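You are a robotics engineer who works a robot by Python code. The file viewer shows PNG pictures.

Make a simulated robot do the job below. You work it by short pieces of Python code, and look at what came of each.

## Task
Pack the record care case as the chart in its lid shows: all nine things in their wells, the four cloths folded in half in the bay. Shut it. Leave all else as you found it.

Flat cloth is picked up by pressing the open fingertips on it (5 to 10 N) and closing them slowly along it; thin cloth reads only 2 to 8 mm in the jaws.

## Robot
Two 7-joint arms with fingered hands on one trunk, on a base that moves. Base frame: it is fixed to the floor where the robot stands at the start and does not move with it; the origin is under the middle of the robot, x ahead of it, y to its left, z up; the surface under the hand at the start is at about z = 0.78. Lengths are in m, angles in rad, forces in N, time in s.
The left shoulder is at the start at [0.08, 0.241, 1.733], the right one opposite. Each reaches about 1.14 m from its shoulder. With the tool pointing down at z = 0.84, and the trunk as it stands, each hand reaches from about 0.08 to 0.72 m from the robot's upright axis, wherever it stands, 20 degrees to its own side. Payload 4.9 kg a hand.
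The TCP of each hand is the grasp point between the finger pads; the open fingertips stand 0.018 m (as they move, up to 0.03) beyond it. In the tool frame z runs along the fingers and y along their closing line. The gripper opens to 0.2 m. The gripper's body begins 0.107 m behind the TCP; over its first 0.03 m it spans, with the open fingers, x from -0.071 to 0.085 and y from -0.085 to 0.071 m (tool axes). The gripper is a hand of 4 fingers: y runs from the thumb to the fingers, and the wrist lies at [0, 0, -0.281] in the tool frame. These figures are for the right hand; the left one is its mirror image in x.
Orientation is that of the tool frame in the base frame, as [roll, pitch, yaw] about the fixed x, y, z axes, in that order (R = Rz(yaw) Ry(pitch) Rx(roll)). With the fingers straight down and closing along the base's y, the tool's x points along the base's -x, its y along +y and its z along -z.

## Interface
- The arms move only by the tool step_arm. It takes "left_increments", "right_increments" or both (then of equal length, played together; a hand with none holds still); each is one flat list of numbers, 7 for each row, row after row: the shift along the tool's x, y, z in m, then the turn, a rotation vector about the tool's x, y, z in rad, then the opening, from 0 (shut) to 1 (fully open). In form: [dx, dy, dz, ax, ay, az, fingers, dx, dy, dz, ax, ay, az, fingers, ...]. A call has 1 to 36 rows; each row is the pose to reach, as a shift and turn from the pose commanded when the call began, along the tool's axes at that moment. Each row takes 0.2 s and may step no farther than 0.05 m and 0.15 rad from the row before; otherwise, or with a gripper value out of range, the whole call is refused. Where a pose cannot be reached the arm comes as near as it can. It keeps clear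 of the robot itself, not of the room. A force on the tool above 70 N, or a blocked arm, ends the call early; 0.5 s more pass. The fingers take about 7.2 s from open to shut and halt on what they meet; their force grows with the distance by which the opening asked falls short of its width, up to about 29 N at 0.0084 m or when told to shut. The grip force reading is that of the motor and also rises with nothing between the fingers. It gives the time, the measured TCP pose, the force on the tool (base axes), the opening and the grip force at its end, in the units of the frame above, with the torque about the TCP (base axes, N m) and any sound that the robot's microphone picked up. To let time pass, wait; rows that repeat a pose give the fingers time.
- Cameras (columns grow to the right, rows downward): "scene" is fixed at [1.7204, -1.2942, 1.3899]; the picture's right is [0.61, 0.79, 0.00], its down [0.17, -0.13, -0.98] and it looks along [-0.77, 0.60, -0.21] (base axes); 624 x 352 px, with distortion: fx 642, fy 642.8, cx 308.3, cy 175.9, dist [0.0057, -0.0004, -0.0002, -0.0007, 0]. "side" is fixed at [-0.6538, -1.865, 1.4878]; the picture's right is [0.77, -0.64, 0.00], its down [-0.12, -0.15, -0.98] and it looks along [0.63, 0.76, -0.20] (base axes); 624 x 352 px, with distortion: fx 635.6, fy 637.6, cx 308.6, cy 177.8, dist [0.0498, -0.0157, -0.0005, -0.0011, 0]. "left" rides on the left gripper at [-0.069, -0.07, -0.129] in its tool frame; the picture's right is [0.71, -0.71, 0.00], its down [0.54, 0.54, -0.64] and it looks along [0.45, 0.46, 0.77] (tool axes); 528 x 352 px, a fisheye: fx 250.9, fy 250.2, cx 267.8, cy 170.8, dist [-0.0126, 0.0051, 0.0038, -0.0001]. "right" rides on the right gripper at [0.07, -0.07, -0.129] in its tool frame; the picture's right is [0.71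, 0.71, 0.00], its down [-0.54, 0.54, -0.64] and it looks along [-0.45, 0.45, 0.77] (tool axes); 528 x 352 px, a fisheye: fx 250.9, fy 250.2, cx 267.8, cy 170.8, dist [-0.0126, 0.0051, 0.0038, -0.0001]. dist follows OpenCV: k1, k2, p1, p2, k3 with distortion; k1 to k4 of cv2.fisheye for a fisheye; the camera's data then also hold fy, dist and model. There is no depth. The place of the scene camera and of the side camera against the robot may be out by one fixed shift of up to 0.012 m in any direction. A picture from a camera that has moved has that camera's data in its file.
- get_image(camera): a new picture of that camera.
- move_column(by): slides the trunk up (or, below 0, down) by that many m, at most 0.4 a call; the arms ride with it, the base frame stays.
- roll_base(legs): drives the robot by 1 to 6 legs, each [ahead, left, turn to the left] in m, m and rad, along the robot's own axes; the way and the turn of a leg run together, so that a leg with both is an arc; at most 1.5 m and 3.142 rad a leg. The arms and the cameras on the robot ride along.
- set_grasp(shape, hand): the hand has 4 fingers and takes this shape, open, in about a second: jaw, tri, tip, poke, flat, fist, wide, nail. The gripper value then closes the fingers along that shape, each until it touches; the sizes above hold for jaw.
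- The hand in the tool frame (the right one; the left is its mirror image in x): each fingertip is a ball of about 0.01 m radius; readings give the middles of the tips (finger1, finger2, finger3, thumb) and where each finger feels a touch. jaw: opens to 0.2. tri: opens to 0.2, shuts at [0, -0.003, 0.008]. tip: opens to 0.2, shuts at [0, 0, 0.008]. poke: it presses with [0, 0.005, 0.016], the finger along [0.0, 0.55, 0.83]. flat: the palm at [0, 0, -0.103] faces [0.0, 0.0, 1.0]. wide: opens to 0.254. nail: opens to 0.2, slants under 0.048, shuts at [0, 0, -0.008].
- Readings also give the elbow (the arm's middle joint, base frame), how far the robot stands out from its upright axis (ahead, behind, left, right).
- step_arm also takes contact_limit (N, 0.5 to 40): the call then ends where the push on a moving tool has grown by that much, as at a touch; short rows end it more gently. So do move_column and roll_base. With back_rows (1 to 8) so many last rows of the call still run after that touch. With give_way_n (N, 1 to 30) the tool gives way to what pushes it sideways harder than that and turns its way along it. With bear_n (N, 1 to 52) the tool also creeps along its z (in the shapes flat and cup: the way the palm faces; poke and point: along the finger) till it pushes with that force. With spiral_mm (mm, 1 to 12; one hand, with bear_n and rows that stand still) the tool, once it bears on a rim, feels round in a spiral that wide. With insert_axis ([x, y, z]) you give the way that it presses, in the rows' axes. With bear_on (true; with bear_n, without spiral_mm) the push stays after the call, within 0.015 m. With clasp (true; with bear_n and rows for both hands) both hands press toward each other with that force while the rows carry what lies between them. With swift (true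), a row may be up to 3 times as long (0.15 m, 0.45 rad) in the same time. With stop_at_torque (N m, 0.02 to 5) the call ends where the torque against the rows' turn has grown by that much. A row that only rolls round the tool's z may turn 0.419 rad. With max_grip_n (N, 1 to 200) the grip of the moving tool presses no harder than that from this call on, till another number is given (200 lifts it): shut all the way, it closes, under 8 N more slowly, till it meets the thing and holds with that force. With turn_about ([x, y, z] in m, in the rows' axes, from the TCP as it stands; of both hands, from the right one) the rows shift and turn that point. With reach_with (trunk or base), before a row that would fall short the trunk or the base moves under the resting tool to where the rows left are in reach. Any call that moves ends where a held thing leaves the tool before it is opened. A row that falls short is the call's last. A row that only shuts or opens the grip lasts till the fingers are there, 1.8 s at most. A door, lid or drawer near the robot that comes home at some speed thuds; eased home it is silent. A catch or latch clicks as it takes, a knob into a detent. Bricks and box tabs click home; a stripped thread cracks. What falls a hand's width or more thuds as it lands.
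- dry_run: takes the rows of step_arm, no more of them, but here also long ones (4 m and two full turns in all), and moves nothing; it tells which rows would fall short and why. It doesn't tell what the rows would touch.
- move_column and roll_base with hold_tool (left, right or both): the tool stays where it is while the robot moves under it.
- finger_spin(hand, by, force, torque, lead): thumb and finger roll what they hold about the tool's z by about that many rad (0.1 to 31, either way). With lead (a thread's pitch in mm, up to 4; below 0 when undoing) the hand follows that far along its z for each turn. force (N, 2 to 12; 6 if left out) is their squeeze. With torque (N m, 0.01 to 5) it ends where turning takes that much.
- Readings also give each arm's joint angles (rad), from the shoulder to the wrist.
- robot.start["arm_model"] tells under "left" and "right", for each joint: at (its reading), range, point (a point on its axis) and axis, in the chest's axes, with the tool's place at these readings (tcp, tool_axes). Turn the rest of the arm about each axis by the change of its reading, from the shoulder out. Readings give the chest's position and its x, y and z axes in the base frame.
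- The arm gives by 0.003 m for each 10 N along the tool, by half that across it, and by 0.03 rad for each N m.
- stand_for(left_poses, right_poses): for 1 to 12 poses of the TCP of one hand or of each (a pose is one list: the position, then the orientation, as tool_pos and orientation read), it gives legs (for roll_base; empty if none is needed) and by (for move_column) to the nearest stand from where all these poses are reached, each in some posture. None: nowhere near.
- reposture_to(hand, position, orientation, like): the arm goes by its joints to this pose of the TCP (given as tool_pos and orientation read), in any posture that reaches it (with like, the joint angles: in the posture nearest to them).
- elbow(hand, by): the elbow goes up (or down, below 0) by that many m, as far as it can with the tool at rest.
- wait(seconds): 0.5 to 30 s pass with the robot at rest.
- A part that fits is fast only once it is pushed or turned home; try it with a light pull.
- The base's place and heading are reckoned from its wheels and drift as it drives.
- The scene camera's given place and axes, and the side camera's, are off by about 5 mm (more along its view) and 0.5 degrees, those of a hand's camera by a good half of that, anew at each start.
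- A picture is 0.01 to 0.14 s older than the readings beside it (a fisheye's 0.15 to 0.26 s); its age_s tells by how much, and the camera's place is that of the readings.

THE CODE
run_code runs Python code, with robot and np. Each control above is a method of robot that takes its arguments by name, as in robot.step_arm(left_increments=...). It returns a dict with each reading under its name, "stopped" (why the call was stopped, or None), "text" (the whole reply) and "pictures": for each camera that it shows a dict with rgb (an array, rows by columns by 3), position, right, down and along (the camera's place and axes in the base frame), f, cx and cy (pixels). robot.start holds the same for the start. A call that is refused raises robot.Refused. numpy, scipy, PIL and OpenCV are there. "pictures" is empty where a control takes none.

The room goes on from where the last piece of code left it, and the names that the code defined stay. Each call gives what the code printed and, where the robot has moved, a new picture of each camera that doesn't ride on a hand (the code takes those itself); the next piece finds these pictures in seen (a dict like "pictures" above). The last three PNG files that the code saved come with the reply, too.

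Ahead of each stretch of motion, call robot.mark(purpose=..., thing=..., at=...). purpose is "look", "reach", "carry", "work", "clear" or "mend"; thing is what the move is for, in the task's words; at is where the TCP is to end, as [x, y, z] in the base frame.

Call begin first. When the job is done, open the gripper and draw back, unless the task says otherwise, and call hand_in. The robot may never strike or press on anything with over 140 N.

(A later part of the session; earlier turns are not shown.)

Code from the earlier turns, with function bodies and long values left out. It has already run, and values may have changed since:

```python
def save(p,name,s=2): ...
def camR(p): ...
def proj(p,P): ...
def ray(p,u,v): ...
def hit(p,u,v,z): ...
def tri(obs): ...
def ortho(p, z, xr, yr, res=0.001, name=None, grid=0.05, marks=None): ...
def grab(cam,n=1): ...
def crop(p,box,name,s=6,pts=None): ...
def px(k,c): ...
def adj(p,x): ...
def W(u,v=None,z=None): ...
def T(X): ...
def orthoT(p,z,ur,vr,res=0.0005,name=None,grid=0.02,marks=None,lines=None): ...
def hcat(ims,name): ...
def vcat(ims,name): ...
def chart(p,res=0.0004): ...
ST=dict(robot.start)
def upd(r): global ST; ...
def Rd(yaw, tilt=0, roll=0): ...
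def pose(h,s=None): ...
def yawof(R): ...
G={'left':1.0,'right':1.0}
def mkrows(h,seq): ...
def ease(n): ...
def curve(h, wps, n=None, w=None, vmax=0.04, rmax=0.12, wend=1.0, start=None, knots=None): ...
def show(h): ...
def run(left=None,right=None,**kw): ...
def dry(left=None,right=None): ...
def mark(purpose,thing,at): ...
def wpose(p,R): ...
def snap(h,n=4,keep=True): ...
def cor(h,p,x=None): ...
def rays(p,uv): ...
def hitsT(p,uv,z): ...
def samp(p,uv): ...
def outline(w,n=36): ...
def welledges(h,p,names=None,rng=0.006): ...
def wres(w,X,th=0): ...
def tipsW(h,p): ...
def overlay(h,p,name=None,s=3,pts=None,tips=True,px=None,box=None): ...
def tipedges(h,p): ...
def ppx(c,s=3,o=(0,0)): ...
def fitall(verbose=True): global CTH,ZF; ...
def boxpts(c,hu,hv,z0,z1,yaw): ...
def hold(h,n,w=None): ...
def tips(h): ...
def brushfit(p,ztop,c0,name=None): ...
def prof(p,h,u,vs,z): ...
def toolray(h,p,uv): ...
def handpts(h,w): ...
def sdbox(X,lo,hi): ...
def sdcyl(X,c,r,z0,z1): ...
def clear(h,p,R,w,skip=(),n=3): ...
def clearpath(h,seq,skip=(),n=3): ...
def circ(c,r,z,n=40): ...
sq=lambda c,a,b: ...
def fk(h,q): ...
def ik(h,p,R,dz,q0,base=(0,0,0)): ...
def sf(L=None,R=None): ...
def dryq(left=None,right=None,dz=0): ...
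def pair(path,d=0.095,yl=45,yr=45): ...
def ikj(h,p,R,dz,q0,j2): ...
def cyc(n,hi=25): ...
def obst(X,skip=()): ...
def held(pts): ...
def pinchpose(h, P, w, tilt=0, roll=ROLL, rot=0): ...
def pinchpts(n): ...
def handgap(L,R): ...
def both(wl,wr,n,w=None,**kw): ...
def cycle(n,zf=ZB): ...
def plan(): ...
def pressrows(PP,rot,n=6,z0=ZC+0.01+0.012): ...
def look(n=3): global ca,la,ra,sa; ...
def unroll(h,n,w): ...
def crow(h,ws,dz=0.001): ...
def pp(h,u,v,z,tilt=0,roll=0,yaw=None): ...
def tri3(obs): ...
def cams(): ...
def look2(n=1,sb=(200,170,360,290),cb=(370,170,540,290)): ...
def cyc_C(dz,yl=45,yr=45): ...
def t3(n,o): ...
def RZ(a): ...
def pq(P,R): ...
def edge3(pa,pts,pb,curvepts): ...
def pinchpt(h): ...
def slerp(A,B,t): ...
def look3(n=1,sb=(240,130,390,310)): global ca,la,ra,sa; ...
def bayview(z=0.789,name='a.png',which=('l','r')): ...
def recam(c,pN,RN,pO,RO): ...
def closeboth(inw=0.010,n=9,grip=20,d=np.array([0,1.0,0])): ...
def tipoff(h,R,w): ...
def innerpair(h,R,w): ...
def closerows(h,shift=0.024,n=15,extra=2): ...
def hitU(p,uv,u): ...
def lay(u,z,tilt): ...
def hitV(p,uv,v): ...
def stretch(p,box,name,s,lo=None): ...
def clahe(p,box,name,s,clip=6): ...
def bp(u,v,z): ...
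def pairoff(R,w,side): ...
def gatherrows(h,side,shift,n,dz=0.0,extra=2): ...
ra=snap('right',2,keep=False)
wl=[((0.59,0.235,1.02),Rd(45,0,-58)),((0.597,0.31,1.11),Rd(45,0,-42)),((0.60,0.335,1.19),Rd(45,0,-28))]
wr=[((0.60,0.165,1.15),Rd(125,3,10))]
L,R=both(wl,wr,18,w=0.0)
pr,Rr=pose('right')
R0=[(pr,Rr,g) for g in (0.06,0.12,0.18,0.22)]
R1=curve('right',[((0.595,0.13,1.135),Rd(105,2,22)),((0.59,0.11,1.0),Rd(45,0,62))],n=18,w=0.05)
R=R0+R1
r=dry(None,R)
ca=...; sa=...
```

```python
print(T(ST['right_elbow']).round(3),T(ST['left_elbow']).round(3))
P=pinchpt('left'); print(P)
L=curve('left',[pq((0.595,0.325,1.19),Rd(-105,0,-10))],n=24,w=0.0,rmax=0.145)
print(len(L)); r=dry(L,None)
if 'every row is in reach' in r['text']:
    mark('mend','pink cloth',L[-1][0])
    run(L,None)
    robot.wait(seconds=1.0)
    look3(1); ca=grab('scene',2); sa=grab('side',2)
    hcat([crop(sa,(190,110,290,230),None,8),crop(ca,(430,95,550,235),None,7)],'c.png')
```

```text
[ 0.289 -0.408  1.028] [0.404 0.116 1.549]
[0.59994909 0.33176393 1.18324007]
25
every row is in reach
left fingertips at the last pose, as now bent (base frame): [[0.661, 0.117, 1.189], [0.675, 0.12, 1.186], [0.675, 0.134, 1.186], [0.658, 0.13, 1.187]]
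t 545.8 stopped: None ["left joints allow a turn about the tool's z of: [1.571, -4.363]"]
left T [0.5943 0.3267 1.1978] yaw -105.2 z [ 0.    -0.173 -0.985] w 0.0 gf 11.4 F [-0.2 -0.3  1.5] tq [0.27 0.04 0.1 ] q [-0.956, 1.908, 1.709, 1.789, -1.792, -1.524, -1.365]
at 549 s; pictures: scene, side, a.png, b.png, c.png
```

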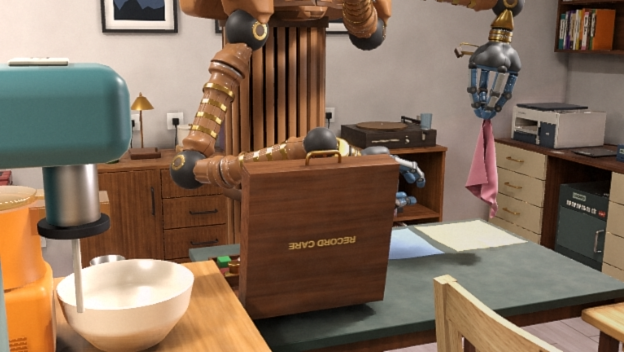

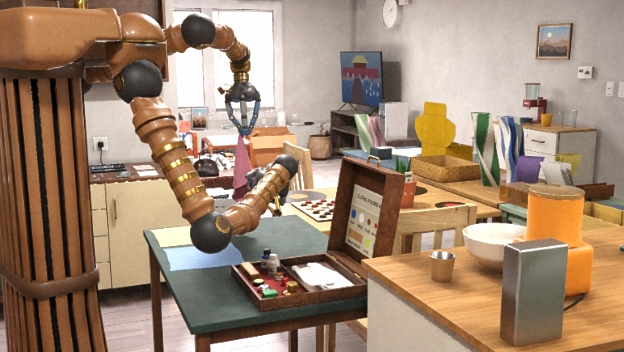

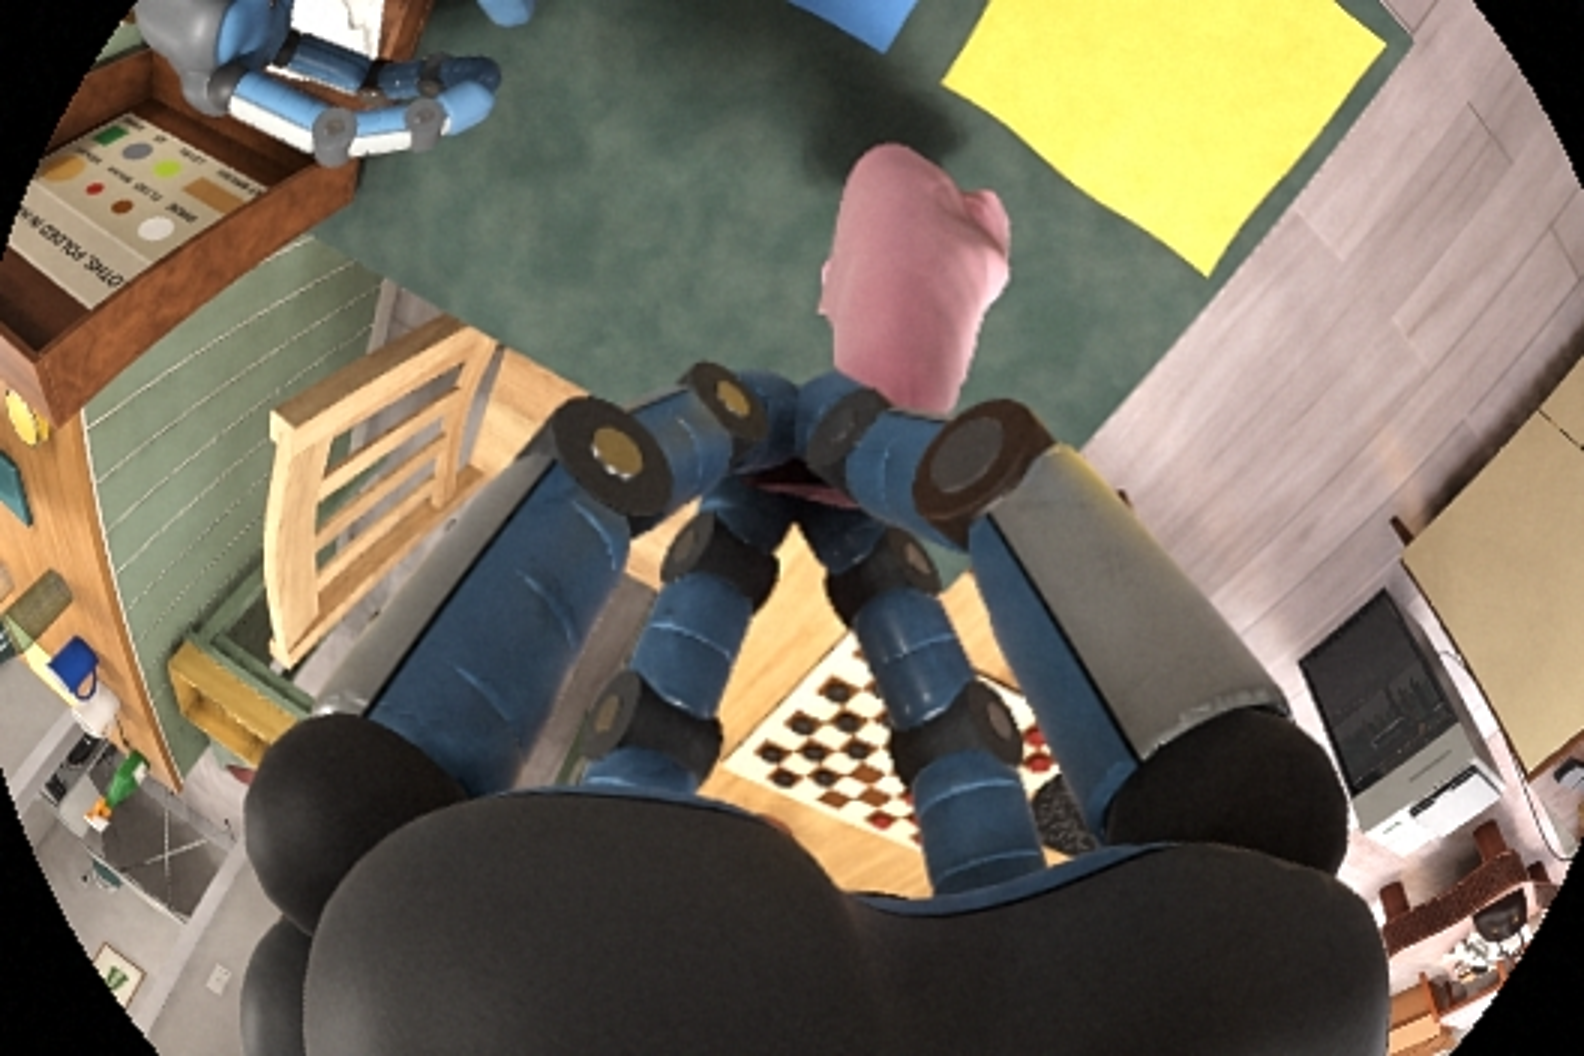

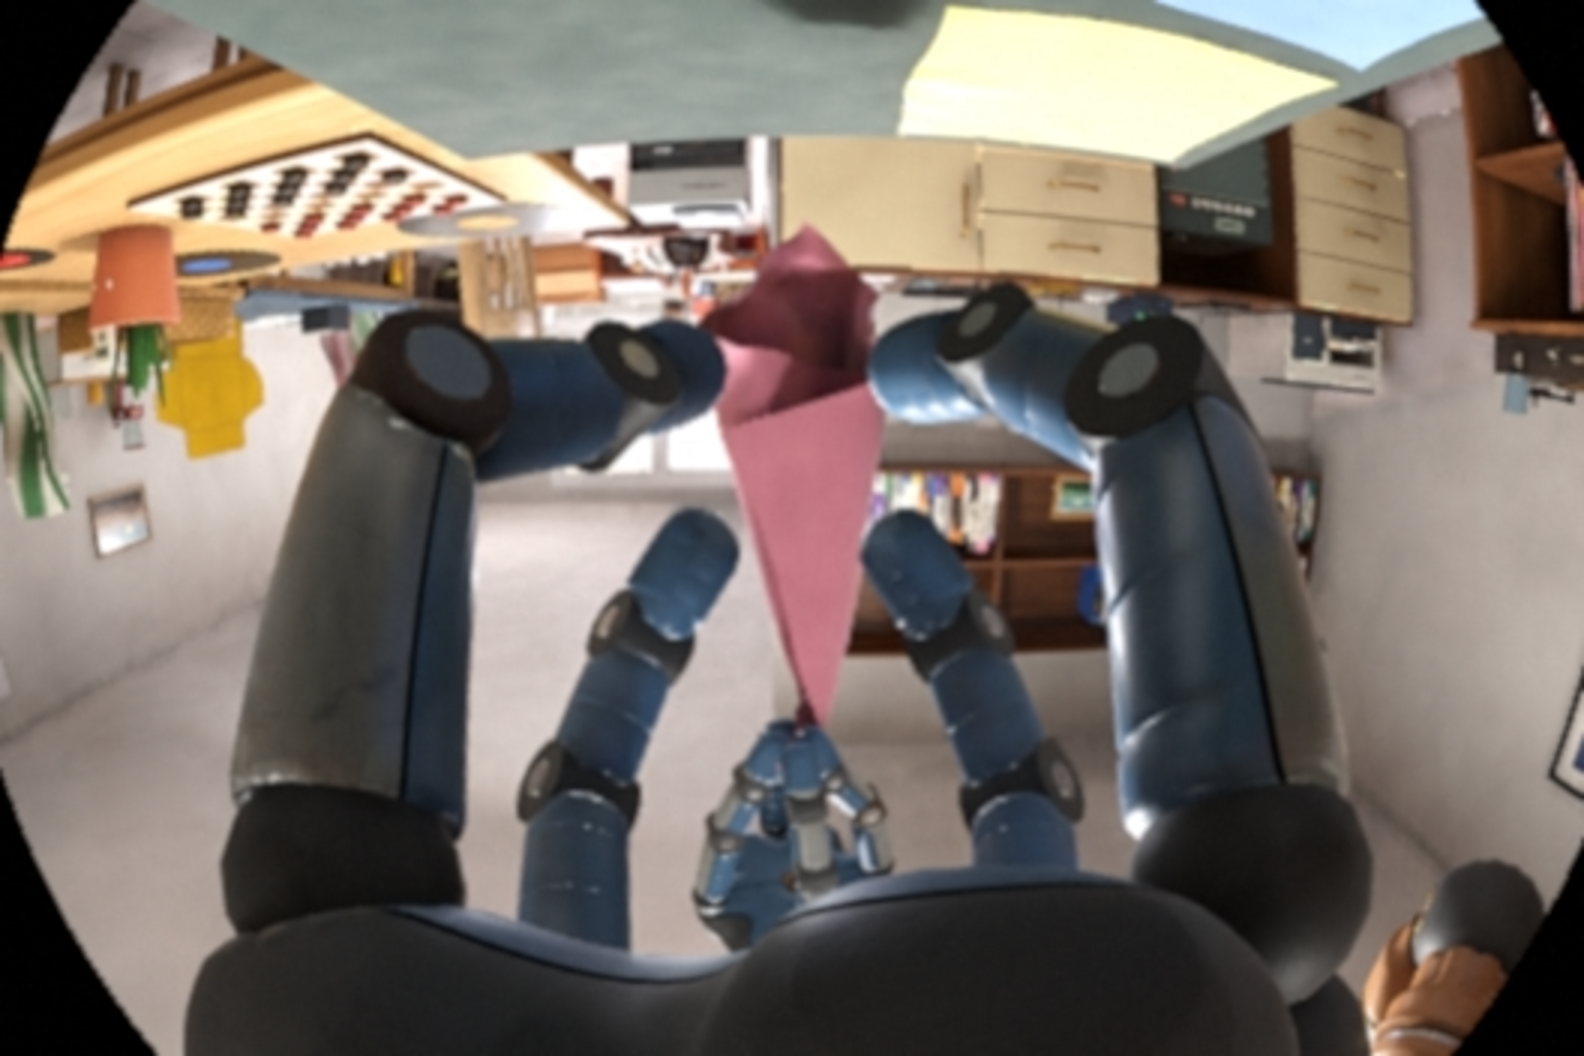

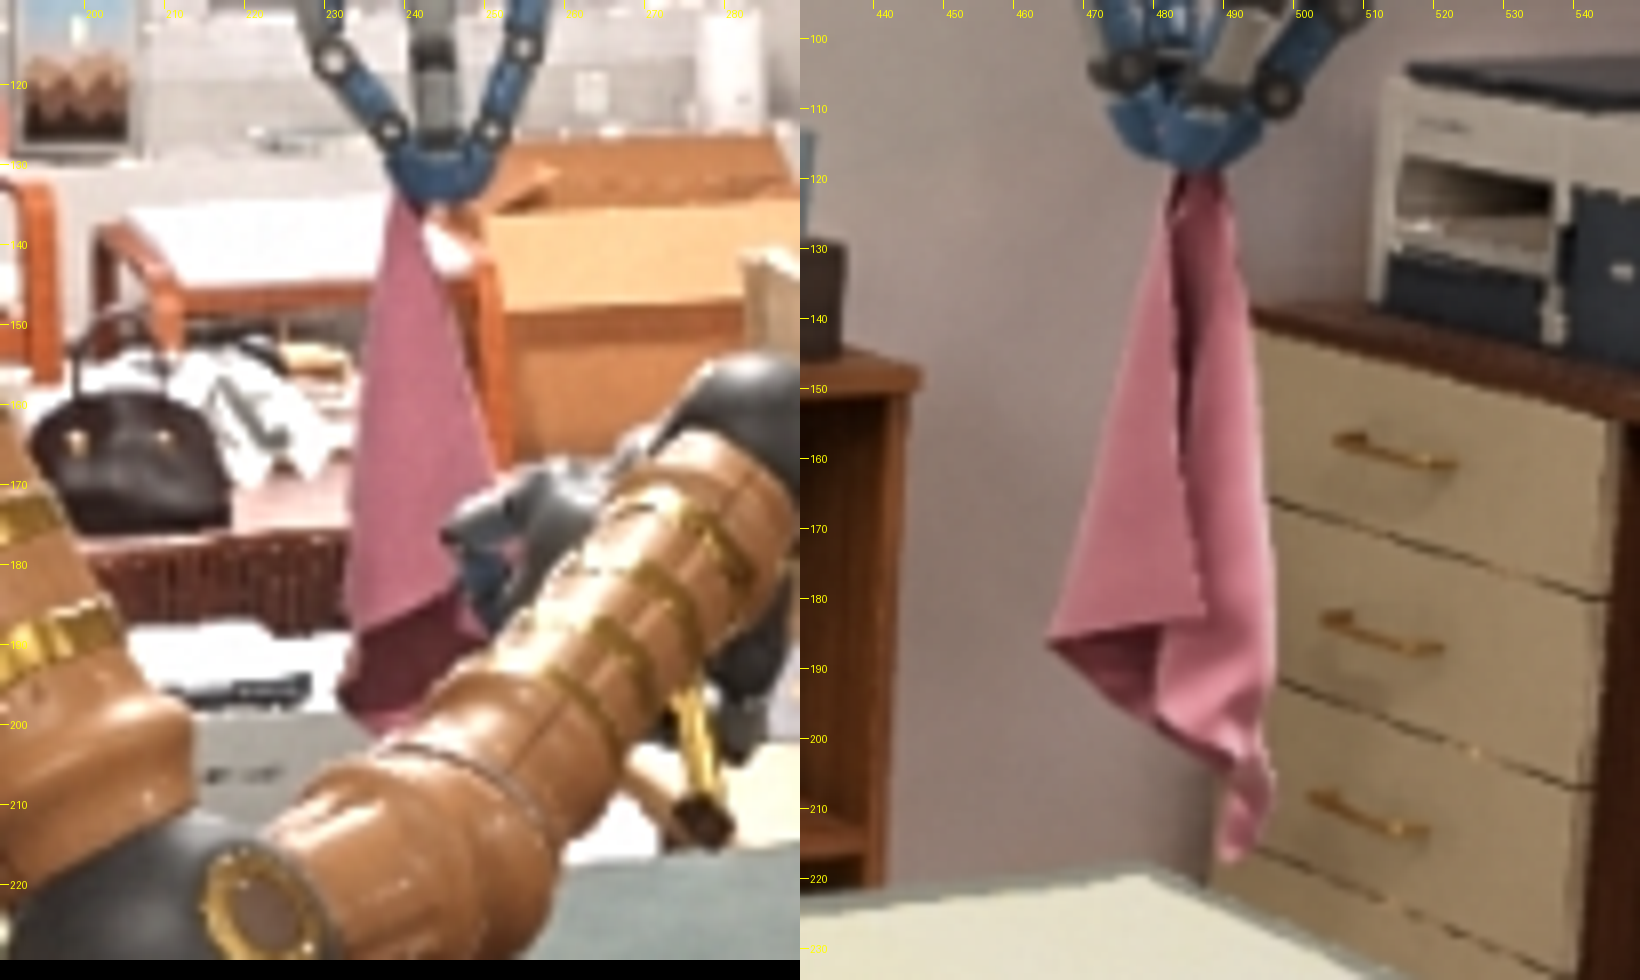

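```python
cl,cr,cs,cc=cams()
crop(ra,(220,65,310,175),'a.png',11)
crop(ca,(455,150,505,222),'b.png',15)
print('B',tri3([(cr,(726/3,427/3)),(cc,(487.5,182))]))
print('F',tri3([(cr,(885/3,380/3)),(cc,(464.5,186.5))]), tri3([(cs,(233.5,188)),(cc,(464.5,186.5))]))
print('A',tri3([(cr,(806/3,222/3)),(cc,(491,218))]))
```

```text
B (array([0.6289, 0.3405, 1.0077]), [0.0019, 0.0019])
F (array([0.5494, 0.3181, 0.9809]), [0.0034, 0.0034]) (array([0.5416, 0.3243, 0.9751]), [0.0001, 0.0001])
A (array([0.5869, 0.3935, 0.8897]), [0.0032, 0.0032])
at 549 s; pictures: a.png, b.png
```

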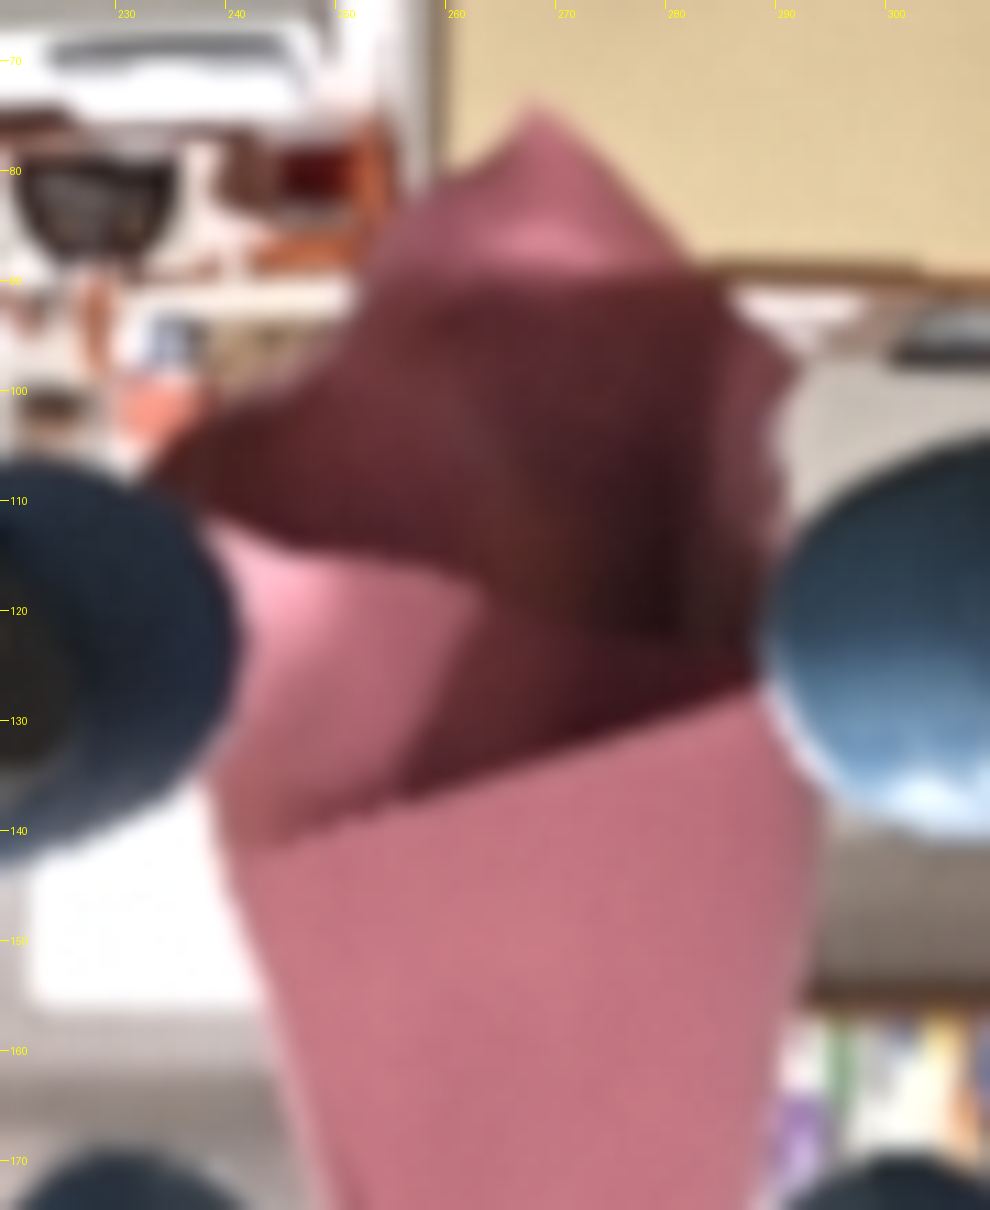

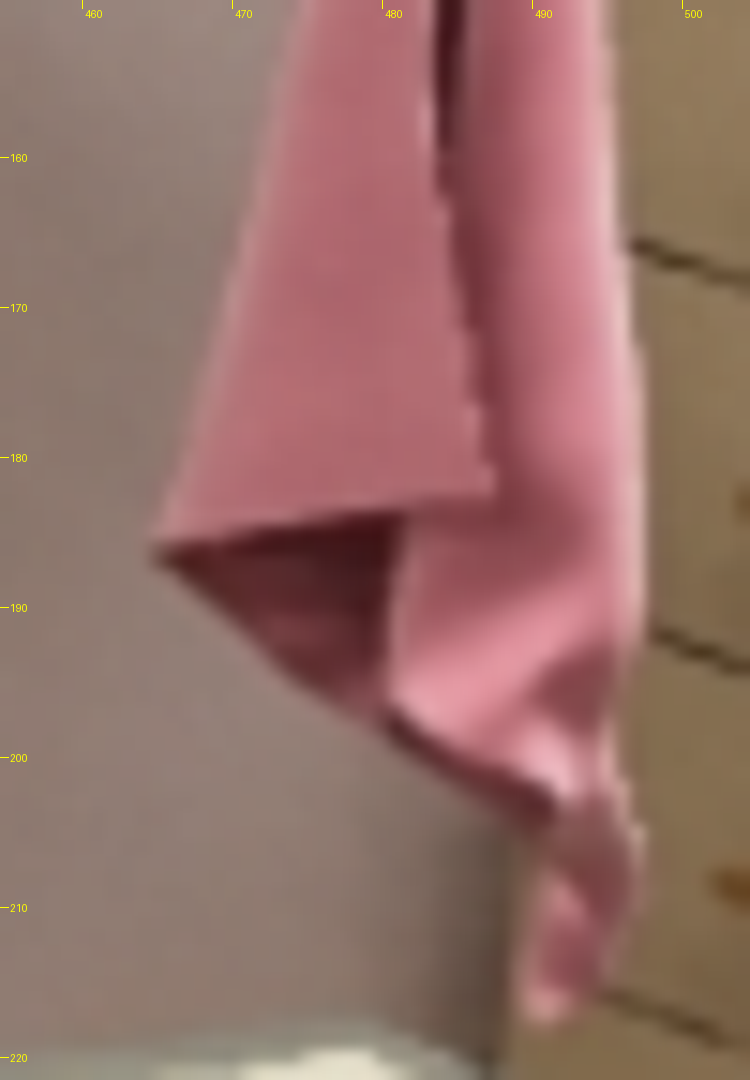

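```python
print('D',tri3([(cr,(263,117.5)),(cc,(480.5,196))]))
print('G',tri3([(cr,(234,110)),(cc,(491.5,203))]))
print('edge inner up',tri3([(cr,(256,136)),(cc,(481.5,184))]))
print(hitU(cc,[(497.5,180),(497,170),(495,150)],0.63).round(4))
print(hitV(cr,[(238,136),(243,153),(249,173)],0.385).round(4))
print(hitV(cr,[(256,136),(259,127)],0.37).round(4))
# left view ortho at z=1.0
orthoT(cl,1.0,(0.50,0.70),(0.26,0.46),0.0003,'a.png')
```

```text
D (array([0.5971, 0.3418, 0.965 ]), [0.0061, 0.0061])
G (array([0.6426, 0.3489, 0.9537]), [0.0047, 0.0047])
edge inner up (array([0.6068, 0.3365, 0.9976]), [0.0019, 0.0019])
[[0.63   0.3746 1.009 ]
 [0.63   0.3707 1.0375]
 [0.63   0.3597 1.0939]]
[[0.6397 0.385  1.0026]
 [0.6314 0.385  1.0327]
 [0.6214 0.385  1.0687]]
[[0.6077 0.37   1.0019]
 [0.6026 0.37   0.9867]]
at 549 s; pictures: a.png
```

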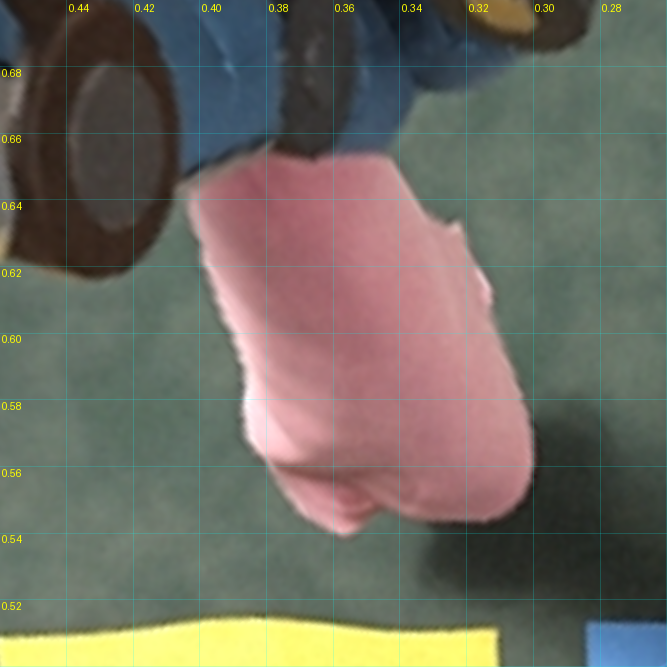

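```python
wl=[pq((0.72,0.25,1.165),Rd(-85,10,-6)),pq((0.785,0.215,1.095),Rd(-75,14,-4)),pq((0.745,0.262,1.02),Rd(-75,12,-4)),pq((0.66,0.355,0.905),Rd(-75,6,-6)),pq((0.578,0.445,0.835),Rd(-75,0,-8))]
L=curve('left',wl,n=36,w=0.0)
pr,Rr=pose('right')
R=hold('right',20)+curve('right',[((0.63,0.17,0.97),Rd(45,5,18))],n=16,w=0.05)
print(len(L),len(R)); r=dry(L,R); print(handgap(L,R)); clearpath('left',L); clearpath('right',R)
print(np.array([l[0] for l in L])[::3].round(3))
```

```text
36 36
every row is in reach
left fingertips at the last pose, as now bent (base frame): [[0.688, 0.233, 0.834], [0.698, 0.243, 0.83], [0.692, 0.255, 0.831], [0.678, 0.244, 0.832]]
right fingertips at the last pose, as now bent (base frame): [[0.624, -0.046, 0.952], [0.636, -0.001, 0.967], [0.682, -0.017, 0.971], [0.67, -0.061, 0.956]]
(0.094, 18)
clear [('lid', (0.2206, 14)), ('lwall', (0.3685, 20)), ('back', (0.3689, 19))]
clear [('wash', (0.1097, 0)), ('lwall', (0.1404, 0)), ('div', (0.1408, 0))]
[[0.601 0.322 1.198]
 [0.63  0.304 1.196]
 [0.669 0.28  1.189]
 [0.713 0.254 1.175]
 [0.766 0.225 1.137]
 [0.777 0.223 1.08 ]
 [0.74  0.266 1.023]
 [0.705 0.305 0.97 ]
 [0.67  0.343 0.925]
 [0.638 0.38  0.891]
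 [0.609 0.411 0.866]
 [0.588 0.435 0.85 ]]
at 549 s; pictures: scene, side
```

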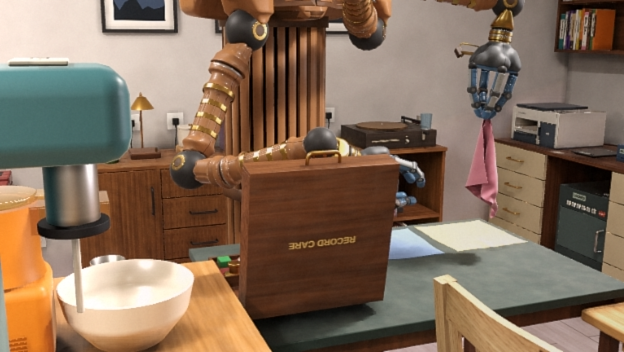

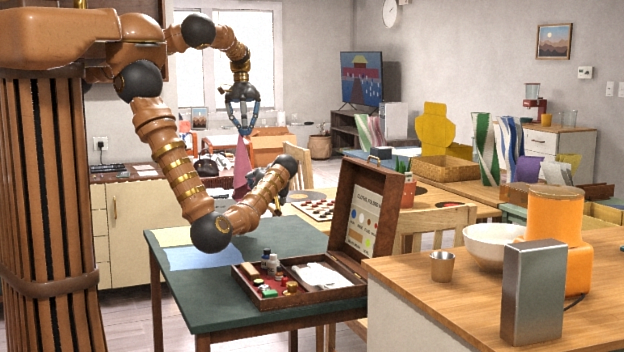

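```python
L=curve('left',wl[:4],n=28,w=0.0)
mark('carry','pink cloth',L[-1][0])
run(L,None)
robot.wait(seconds=0.5)
look3(1); ca=grab('scene',2); sa=grab('side',2)
hcat([crop(sa,(220,170,320,260),None,8),crop(ca,(450,180,560,290),None,8)],'c.png')
```

```text
t 554.6 stopped: None ["left joints allow a turn about the tool's z of: [2.967, -3.84]"]
left T [0.6604 0.3553 0.9129] yaw -75.5 z [ 0.105 -0.109 -0.988] w 0.0 gf 11.8 F [-1.1 -0.4  1.3] tq [ 0.26 -0.24  0.24] q [-0.82, 1.499, 1.967, 1.555, -1.342, -1.223, -0.876]
at 555 s; pictures: scene, side, a.png, b.png, c.png
```

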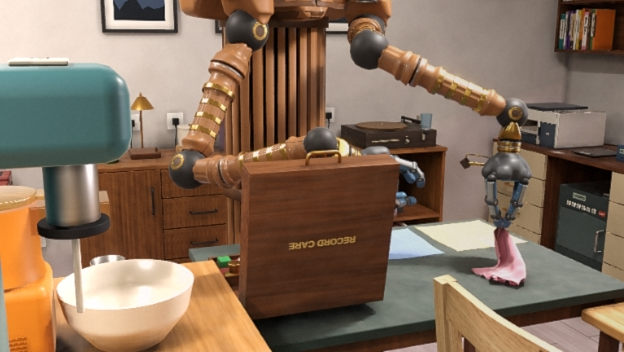

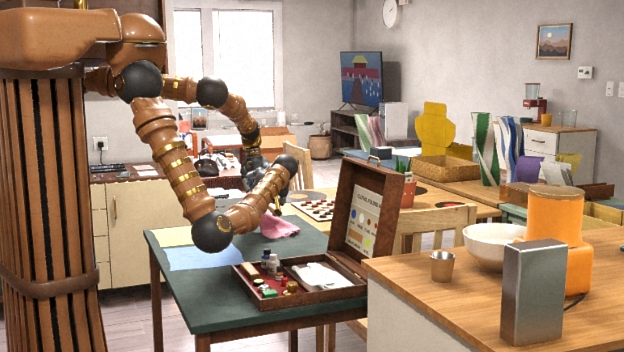

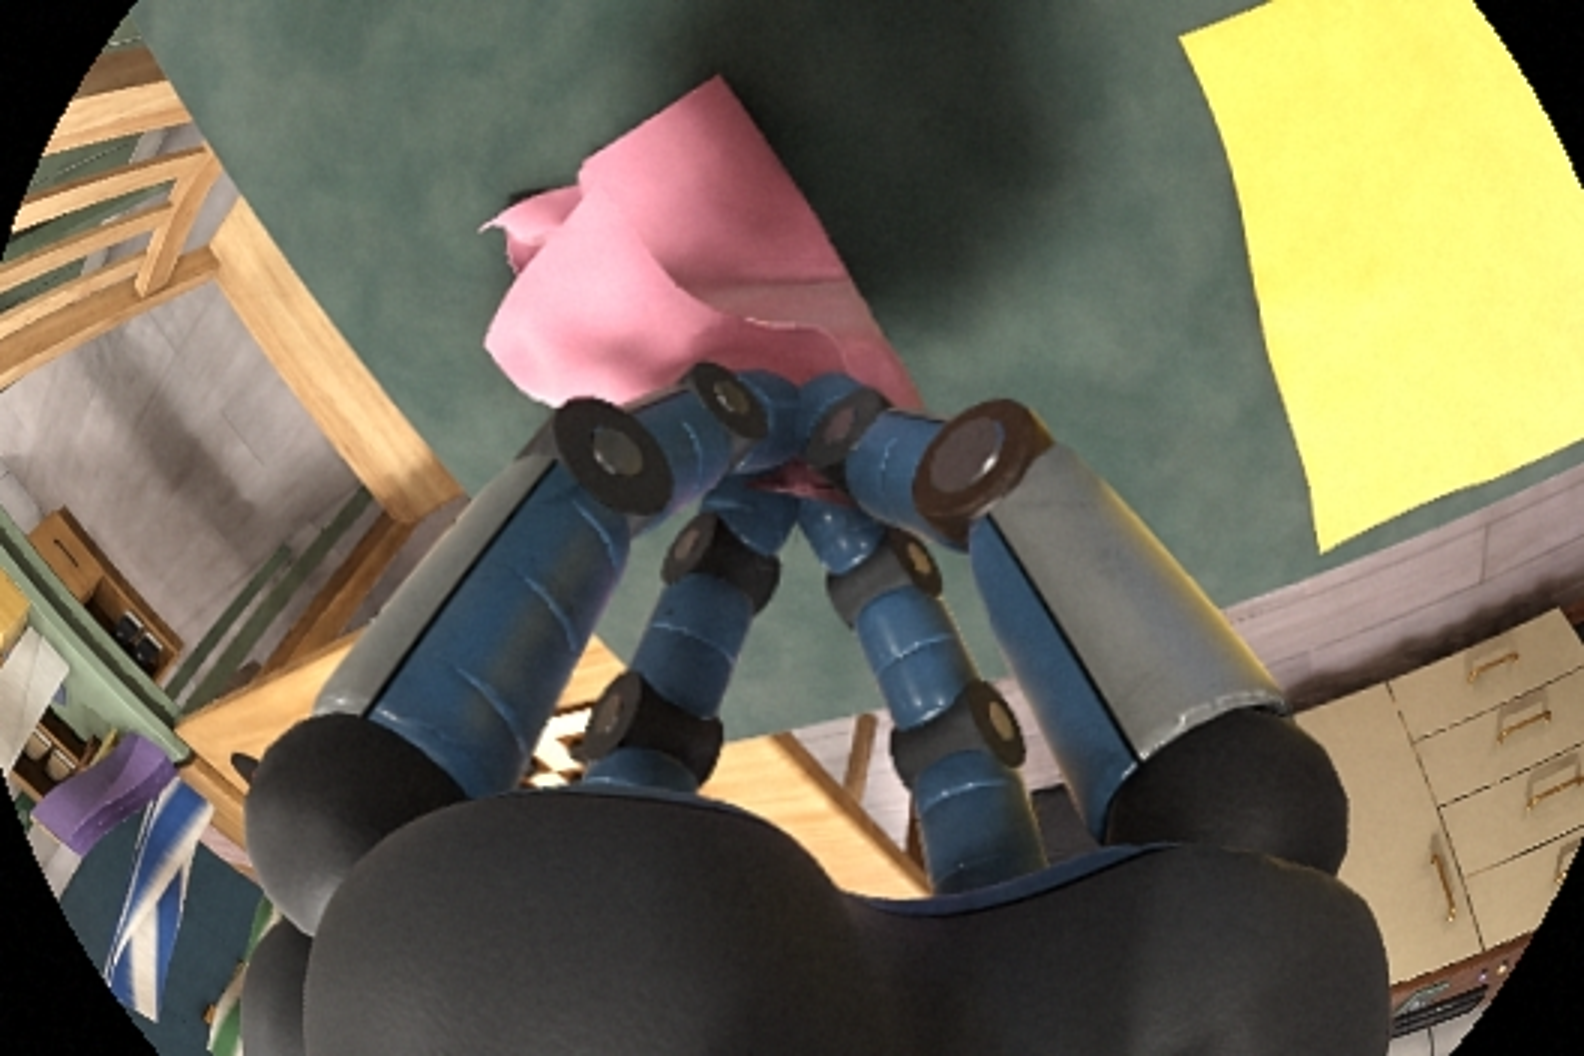

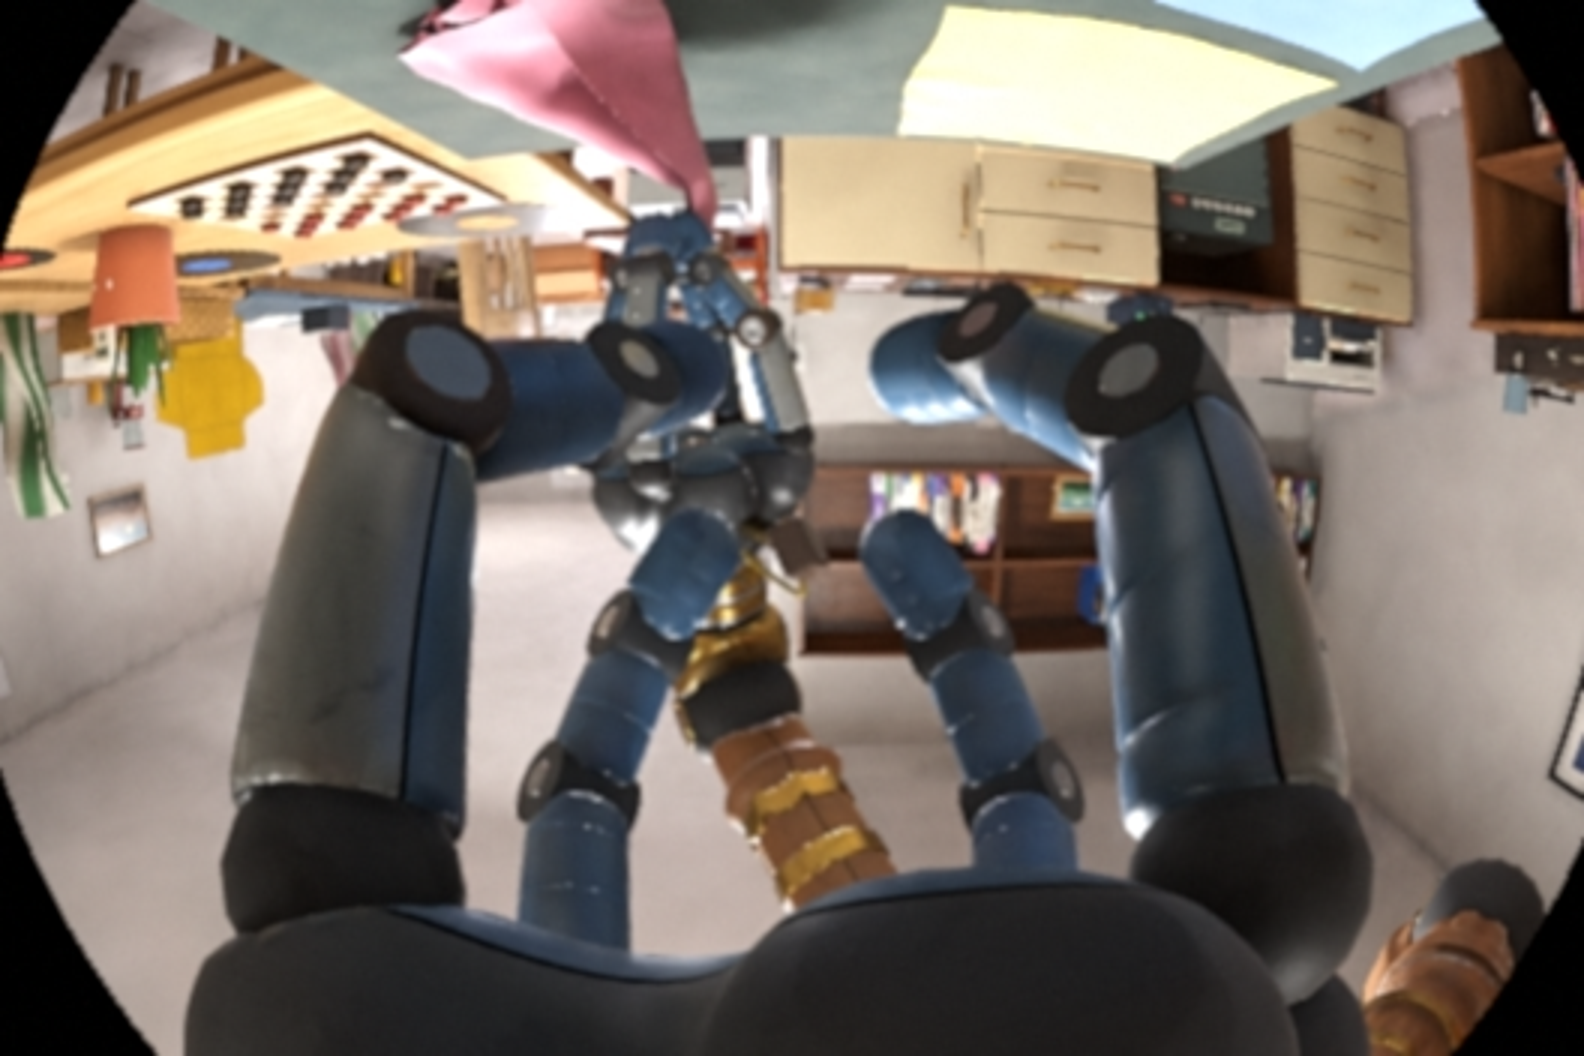

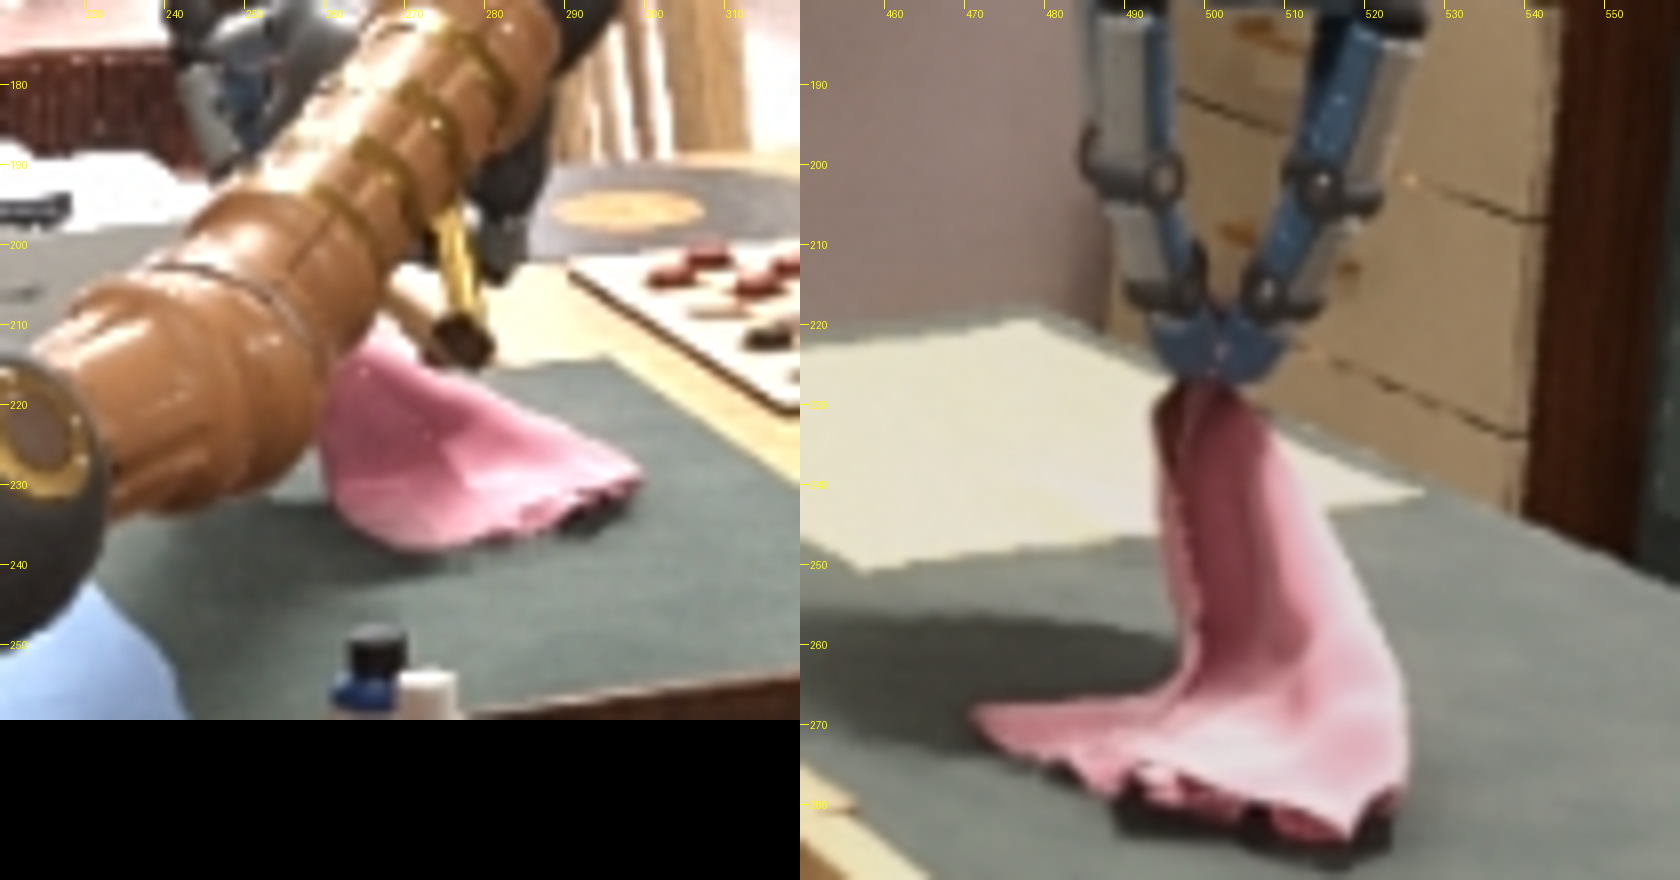

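```python
la=snap('left',4,keep=False); ra=snap('right',4,keep=False); ca=grab('scene',4); sa=grab('side',4)
cl,cr,cs,cc=cams()
print(hitsT(cl,[(720/3,75/3),(580/3,165/3),(580/3,195/3),(482/3,228/3),(486/3,345/3)],0.787).round(4))
print(tri3([(cl,(720/3,75/3)),(cc,(470.5,269))]))
orthoT(cl,0.788,(0.60,0.86),(0.14,0.44),0.0003,'a.png')
crop(la,(150,15,320,145),'b.png',9)
crop(ra,(120,0,250,85),'c.png',11)
```

```text
[[0.6618 0.2658 0.787 ]
 [0.7247 0.265  0.787 ]
 [0.7318 0.2746 0.787 ]
 [0.7769 0.261  0.787 ]
 [0.8117 0.3025 0.787 ]]
(array([0.6677, 0.2696, 0.7762]), [0.0056, 0.0056])
at 555 s; pictures: a.png, b.png, c.png
```

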